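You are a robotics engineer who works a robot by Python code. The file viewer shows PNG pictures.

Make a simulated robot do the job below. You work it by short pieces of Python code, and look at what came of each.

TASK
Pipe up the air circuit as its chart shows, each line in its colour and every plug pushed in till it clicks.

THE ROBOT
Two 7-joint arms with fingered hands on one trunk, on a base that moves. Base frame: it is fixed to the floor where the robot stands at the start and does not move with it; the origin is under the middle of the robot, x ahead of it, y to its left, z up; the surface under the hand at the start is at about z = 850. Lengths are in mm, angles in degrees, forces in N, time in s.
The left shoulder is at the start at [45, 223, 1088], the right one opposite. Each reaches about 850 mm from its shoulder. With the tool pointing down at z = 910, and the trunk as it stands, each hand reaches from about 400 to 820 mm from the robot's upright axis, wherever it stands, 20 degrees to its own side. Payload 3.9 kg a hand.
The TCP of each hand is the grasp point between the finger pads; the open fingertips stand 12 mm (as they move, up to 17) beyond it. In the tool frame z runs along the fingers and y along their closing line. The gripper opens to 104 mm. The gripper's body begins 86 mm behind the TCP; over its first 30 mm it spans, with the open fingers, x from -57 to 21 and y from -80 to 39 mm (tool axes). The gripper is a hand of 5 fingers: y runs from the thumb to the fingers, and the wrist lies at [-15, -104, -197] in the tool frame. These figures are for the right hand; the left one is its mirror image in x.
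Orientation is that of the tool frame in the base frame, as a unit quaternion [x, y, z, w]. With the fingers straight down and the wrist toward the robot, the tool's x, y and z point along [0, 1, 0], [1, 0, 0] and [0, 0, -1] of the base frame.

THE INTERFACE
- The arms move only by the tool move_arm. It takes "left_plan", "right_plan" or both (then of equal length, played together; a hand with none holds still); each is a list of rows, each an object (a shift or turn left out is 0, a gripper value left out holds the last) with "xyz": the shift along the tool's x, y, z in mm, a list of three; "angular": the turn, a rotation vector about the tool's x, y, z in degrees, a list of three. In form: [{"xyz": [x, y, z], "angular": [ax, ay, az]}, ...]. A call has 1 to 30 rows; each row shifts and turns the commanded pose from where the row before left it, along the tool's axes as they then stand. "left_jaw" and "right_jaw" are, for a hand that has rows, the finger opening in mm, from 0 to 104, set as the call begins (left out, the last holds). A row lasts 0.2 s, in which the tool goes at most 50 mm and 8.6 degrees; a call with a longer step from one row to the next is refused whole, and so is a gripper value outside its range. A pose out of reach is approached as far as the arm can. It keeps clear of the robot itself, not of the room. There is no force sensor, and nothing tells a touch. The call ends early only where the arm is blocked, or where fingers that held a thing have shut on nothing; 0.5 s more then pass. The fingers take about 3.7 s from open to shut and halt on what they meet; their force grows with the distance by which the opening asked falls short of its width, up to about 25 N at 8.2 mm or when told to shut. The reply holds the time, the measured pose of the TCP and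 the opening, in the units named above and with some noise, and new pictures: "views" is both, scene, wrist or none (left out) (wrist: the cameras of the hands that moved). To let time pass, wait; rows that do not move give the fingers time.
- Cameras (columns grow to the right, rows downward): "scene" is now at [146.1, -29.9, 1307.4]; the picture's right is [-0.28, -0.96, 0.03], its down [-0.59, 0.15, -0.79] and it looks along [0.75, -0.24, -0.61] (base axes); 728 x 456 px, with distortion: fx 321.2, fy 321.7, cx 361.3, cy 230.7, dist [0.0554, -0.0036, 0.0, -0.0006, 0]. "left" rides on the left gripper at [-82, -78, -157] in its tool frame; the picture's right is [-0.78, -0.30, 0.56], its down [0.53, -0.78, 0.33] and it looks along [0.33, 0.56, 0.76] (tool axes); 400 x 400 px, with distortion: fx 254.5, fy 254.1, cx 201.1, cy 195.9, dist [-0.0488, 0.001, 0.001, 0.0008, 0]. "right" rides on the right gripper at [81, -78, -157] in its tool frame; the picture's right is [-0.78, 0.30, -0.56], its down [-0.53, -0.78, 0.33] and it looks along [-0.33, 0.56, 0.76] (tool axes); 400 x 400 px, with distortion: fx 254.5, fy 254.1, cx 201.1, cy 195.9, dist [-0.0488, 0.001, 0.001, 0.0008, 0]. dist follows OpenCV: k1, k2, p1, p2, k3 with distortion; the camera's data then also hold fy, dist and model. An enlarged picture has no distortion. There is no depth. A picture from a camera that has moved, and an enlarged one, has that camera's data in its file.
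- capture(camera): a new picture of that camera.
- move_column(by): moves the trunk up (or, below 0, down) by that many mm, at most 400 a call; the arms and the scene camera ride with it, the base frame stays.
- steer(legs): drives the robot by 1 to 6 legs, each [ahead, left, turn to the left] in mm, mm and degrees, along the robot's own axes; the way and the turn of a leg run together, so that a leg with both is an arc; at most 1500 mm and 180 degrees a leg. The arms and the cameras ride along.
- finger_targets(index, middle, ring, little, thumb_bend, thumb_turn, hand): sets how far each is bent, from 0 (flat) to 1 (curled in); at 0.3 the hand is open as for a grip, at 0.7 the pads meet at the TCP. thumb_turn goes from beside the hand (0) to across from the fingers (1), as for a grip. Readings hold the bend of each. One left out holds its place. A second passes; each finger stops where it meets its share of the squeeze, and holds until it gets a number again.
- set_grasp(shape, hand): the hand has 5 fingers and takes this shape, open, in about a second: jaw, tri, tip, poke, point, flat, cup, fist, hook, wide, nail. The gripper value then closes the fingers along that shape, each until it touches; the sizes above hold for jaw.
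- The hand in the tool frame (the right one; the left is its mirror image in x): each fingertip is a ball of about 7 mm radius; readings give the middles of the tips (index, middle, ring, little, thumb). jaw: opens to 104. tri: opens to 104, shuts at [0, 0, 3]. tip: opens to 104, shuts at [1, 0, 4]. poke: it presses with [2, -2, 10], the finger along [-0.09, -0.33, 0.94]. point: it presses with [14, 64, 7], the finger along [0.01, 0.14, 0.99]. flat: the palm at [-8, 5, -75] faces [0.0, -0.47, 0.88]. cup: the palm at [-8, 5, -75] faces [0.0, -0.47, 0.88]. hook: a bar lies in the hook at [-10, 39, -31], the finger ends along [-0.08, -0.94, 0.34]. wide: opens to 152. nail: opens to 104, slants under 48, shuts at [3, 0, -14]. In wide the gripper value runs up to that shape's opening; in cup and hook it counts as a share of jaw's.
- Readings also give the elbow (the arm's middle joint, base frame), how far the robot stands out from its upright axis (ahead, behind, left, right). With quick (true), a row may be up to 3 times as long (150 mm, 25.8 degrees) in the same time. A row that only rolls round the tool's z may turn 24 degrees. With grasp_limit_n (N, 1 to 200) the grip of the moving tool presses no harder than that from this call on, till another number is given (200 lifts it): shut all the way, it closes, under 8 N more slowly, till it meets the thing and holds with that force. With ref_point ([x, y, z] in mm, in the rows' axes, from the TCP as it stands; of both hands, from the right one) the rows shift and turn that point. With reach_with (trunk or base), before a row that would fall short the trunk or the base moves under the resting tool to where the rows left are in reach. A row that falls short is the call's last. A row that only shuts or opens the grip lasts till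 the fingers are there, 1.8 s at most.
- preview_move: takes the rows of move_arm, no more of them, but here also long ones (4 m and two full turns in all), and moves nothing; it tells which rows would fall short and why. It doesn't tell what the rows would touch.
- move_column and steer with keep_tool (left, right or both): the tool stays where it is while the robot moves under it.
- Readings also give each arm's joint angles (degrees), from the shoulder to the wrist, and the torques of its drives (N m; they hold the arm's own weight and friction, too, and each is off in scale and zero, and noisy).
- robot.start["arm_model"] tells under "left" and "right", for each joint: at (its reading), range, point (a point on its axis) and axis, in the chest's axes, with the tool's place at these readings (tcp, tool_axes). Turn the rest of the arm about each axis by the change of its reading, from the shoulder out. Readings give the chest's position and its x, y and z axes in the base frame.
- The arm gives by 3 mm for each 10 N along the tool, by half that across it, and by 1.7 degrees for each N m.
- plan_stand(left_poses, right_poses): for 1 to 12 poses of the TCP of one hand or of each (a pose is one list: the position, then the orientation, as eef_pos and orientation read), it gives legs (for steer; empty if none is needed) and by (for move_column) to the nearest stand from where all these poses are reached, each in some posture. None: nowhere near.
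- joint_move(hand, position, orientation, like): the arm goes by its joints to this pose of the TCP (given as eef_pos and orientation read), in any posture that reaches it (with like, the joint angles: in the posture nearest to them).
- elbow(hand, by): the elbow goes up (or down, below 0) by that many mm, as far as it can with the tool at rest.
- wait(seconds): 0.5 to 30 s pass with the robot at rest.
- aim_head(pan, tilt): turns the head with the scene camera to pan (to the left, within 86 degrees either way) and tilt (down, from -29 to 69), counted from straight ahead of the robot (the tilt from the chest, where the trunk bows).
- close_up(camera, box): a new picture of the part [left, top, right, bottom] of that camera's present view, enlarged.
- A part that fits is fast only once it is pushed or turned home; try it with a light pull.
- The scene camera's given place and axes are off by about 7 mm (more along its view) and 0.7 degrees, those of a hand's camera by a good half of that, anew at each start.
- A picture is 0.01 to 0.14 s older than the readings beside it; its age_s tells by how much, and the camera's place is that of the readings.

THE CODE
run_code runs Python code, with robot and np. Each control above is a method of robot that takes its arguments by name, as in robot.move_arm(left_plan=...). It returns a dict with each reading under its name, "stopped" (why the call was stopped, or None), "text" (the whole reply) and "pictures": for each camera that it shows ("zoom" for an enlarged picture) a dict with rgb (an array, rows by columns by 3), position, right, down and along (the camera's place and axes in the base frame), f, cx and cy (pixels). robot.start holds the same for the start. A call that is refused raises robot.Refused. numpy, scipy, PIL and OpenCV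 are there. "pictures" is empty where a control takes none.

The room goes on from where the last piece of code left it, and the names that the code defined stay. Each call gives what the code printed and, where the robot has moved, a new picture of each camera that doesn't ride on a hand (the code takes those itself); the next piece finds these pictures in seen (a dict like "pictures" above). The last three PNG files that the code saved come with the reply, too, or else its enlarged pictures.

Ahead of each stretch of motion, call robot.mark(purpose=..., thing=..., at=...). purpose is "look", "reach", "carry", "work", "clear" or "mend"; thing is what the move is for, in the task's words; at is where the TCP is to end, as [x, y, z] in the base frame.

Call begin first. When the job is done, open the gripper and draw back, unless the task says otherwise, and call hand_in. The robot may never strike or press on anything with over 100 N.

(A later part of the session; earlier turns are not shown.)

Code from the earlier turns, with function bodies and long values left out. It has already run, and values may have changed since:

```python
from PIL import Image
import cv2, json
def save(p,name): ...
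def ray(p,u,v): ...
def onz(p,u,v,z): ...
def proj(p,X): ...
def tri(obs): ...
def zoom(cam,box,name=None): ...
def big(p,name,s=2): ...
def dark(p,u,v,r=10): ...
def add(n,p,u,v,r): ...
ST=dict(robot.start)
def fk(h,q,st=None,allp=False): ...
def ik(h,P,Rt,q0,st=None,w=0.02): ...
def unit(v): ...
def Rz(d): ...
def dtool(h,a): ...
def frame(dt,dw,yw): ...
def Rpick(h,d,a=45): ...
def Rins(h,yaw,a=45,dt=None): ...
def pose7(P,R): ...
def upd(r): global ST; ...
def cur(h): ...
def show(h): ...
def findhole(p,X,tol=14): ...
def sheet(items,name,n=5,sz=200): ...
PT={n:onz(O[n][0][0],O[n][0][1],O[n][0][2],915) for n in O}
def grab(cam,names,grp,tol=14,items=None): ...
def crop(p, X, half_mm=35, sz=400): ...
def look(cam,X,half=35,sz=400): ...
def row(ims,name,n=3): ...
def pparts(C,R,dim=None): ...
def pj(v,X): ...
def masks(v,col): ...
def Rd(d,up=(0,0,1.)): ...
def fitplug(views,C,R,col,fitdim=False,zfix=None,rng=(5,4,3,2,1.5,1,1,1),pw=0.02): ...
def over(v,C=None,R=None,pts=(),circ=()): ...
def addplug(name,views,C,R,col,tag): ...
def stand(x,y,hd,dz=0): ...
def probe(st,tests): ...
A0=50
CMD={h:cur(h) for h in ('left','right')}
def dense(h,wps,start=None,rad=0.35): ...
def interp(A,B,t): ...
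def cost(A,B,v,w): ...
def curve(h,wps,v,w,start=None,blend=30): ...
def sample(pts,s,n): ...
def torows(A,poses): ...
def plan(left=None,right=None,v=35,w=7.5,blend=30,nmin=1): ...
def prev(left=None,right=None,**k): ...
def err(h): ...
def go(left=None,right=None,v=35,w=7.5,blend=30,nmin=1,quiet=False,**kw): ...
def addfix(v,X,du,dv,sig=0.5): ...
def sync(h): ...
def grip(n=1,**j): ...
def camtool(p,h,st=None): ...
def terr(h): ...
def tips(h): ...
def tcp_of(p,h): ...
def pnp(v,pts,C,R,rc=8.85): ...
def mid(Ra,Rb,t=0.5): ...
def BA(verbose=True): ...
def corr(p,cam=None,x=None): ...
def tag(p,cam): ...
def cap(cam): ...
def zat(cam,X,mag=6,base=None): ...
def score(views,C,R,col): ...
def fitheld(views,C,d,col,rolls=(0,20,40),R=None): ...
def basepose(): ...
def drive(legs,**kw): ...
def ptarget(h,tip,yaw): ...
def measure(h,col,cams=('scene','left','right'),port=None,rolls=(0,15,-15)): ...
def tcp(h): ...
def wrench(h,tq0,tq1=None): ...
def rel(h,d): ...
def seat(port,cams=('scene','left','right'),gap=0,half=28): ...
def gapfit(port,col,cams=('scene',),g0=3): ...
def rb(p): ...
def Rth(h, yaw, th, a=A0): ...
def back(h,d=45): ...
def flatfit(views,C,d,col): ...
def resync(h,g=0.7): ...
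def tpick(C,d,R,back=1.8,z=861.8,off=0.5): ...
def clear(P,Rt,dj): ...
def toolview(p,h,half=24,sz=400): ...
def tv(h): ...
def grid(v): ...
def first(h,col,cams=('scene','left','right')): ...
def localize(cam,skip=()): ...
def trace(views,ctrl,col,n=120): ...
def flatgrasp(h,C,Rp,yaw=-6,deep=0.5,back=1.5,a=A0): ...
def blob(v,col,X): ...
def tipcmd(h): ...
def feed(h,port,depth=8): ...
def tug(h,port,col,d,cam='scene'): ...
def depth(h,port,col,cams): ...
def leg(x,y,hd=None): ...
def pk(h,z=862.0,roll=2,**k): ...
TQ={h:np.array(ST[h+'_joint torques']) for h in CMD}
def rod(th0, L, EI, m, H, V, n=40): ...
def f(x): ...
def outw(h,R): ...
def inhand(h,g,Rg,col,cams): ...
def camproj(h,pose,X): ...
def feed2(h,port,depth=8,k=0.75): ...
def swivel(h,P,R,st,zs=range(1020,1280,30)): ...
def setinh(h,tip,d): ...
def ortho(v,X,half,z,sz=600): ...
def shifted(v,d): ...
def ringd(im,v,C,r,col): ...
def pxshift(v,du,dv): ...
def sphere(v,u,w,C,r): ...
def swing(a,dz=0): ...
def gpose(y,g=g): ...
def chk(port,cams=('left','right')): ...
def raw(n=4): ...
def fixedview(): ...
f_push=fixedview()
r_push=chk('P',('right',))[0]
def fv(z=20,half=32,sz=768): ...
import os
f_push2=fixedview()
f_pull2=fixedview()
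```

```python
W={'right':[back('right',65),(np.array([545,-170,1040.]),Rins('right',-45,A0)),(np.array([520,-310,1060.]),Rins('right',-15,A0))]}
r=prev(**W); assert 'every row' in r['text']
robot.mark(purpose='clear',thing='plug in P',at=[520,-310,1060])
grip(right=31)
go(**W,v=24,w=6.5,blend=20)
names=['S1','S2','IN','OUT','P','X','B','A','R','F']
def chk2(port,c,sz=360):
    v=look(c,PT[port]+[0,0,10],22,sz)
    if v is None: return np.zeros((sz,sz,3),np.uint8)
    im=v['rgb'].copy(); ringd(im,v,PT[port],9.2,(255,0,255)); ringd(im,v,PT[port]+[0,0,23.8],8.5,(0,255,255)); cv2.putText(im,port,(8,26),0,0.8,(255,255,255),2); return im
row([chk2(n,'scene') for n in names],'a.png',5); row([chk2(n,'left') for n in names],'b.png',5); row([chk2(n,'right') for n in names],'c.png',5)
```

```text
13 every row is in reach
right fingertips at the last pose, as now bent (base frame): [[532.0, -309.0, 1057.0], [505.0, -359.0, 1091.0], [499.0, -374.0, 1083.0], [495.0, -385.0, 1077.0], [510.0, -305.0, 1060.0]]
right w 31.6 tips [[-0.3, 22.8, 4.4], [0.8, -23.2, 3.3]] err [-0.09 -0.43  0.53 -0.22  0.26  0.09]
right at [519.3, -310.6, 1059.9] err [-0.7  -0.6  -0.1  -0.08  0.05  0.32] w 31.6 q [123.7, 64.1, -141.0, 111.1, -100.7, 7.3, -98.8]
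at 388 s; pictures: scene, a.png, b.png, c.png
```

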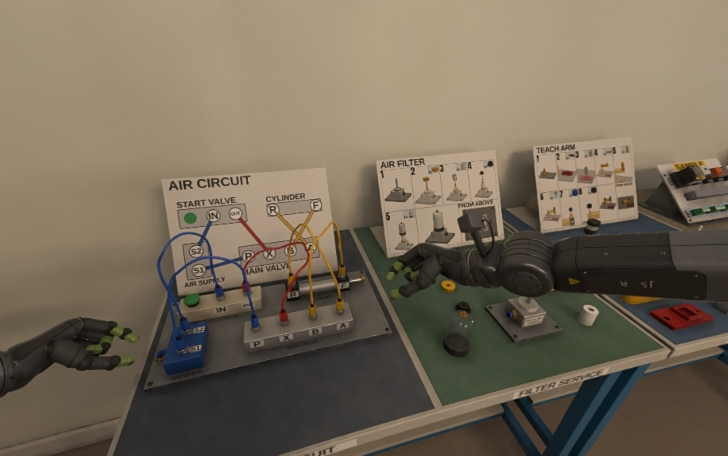

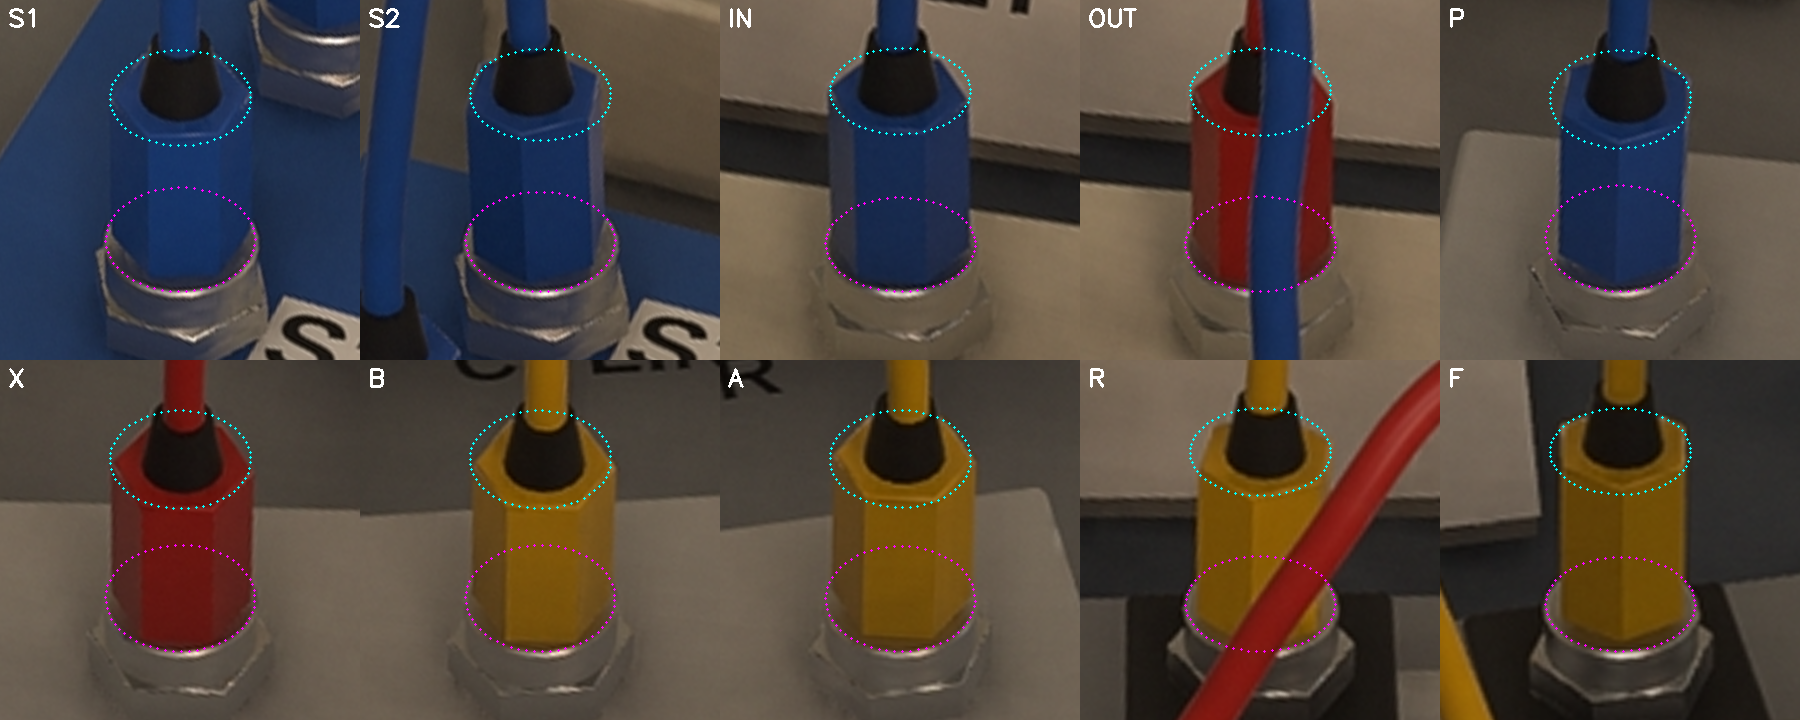

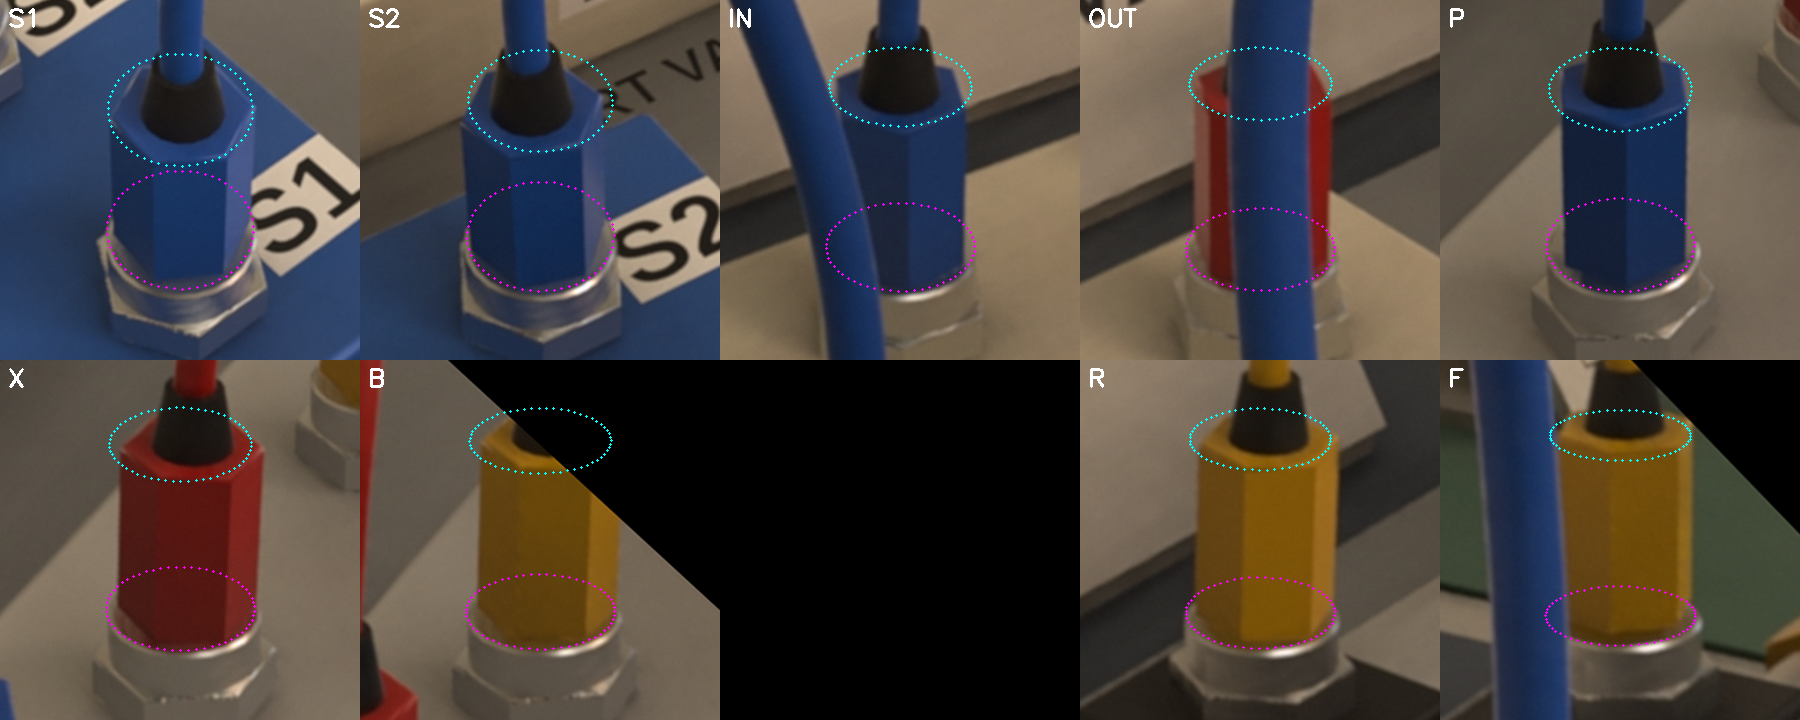

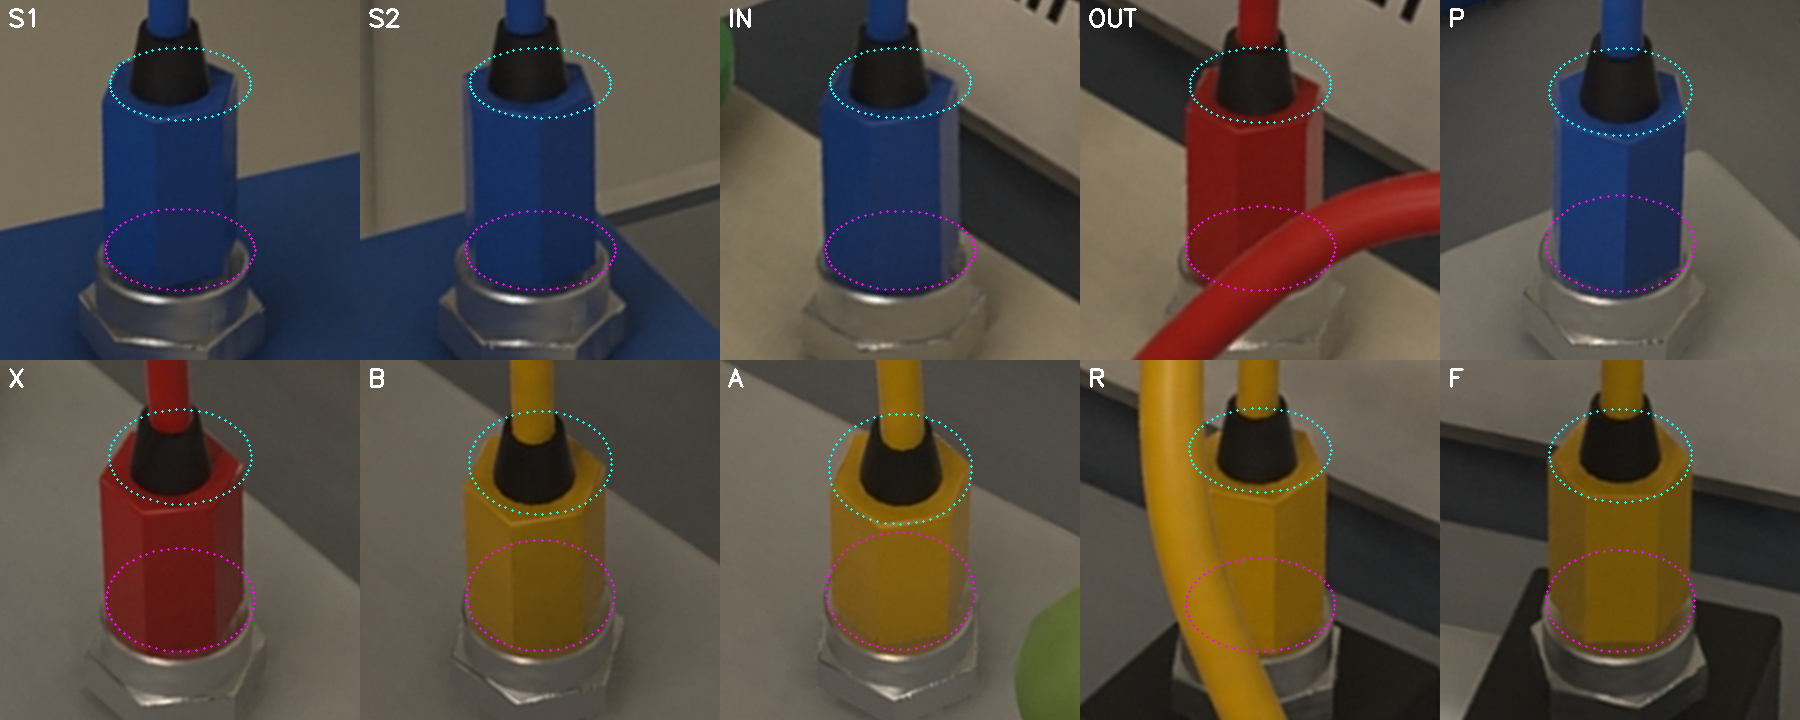

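```python
W={'left':[(np.array([505,205,1070.]),Rins('left',2,A0))],'right':[(np.array([480,-340,1080.]),Rins('right',-15,A0))]}
r=prev(**W); assert 'every row' in r['text']
robot.mark(purpose='clear',thing='the finished air circuit',at=[505,205,1070])
go(**W,v=28,left_jaw=60,right_jaw=60)
upd(robot.wait(seconds=1.0))
zoom('scene',[110,160,420,410],'a.png'); row([chk2(n,'scene') for n in names],'b.png',5)
Image.fromarray(robot.start['pictures']['scene']['rgb']).save('c.png')
```

```text
6 every row is in reach
left fingertips at the last pose, as now bent (base frame): [[528.0, 202.0, 1067.0], [500.0, 246.0, 1095.0], [495.0, 263.0, 1087.0], [494.0, 275.0, 1081.0], [481.0, 202.0, 1069.0]]
right fingertips at the last pose, as now bent (base frame): [[503.0, -343.0, 1077.0], [465.0, -381.0, 1103.0], [459.0, -395.0, 1096.0], [454.0, -407.0, 1092.0], [458.0, -331.0, 1078.0]]
left at [503.9, 204.4, 1070.3] err [-1.1  -0.6   0.3  -0.3   0.08  0.29] w 59.8 q [61.4, 91.3, -68.5, 115.2, 112.9, -26.5, 33.4]
right at [480.4, -340.9, 1080.7] err [ 0.4  -0.9   0.7  -0.08  0.05  0.32] w 59.3 q [120.4, 78.5, -128.9, 115.8, -84.9, 19.7, -121.6]
at 392 s; pictures: scene, a.png, b.png, c.png
```

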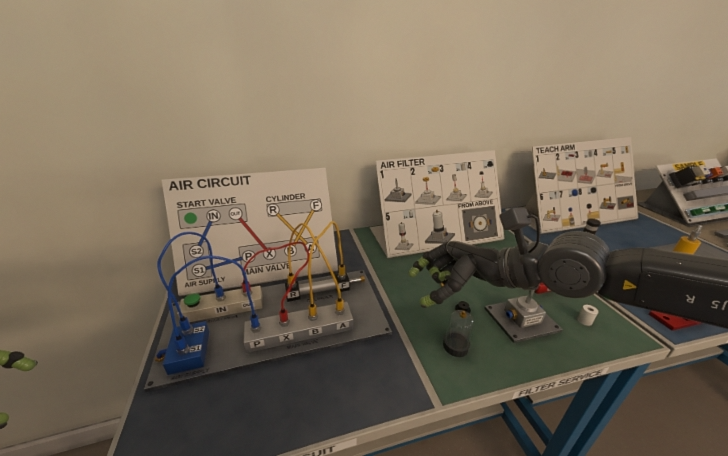

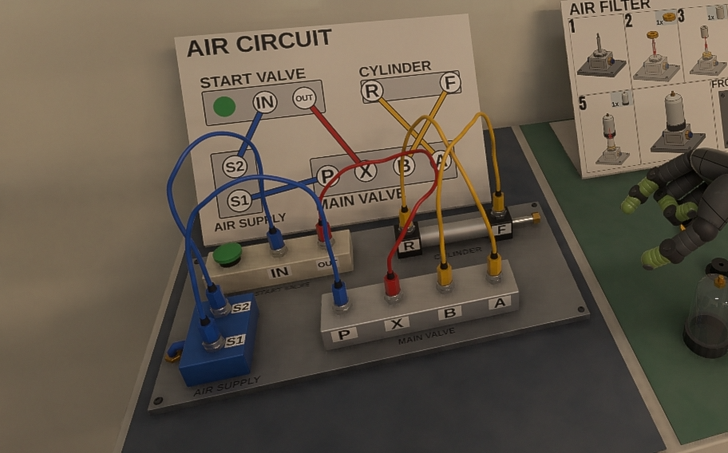

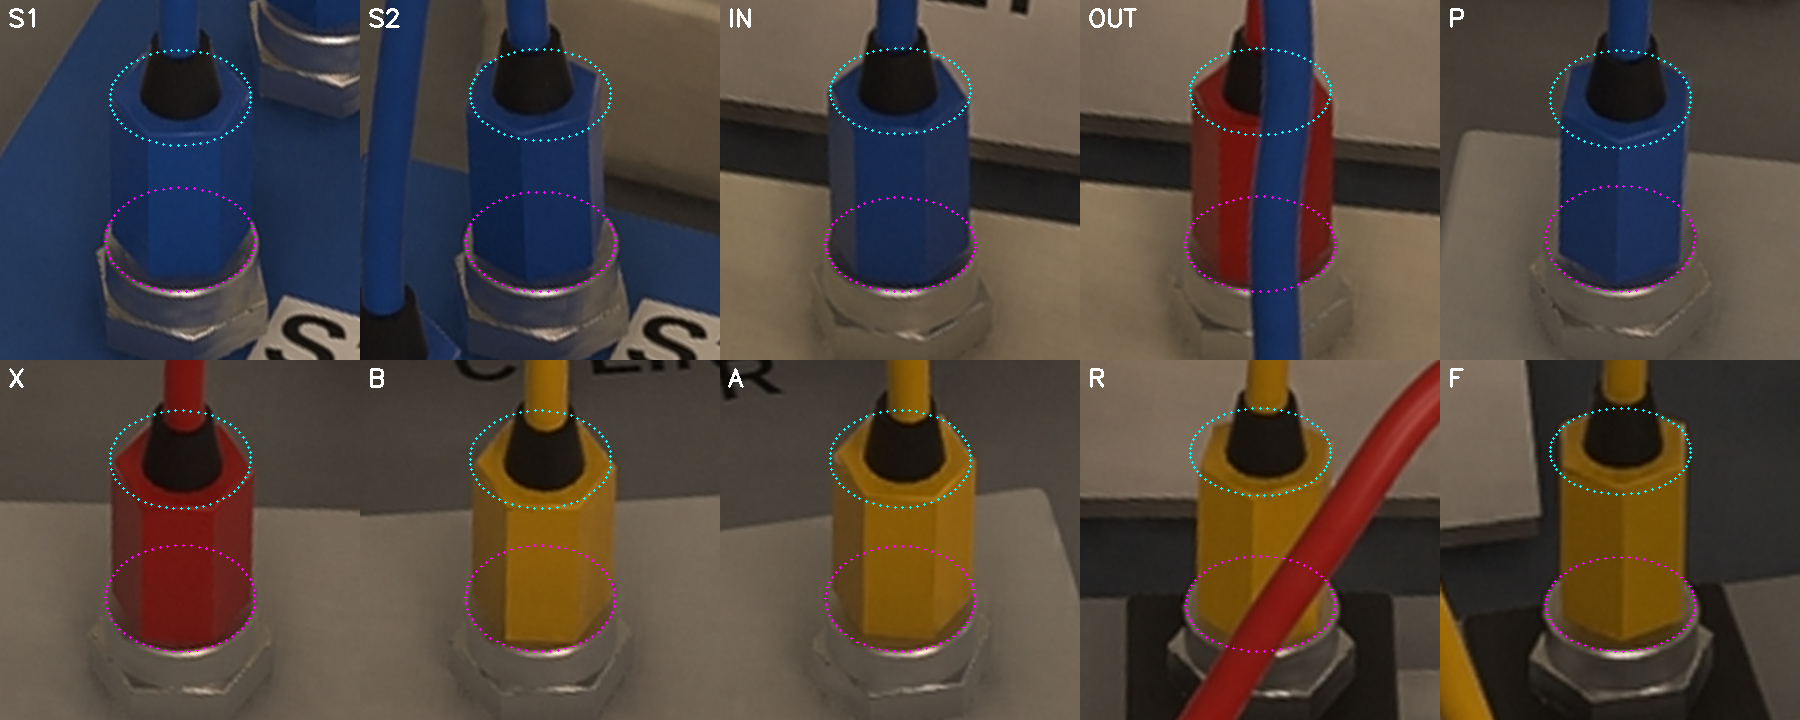

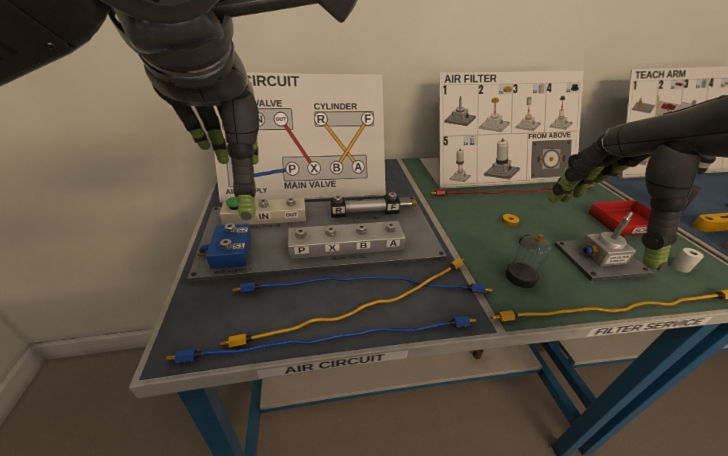

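Request:
hand_in()

```text
Handed in.
```

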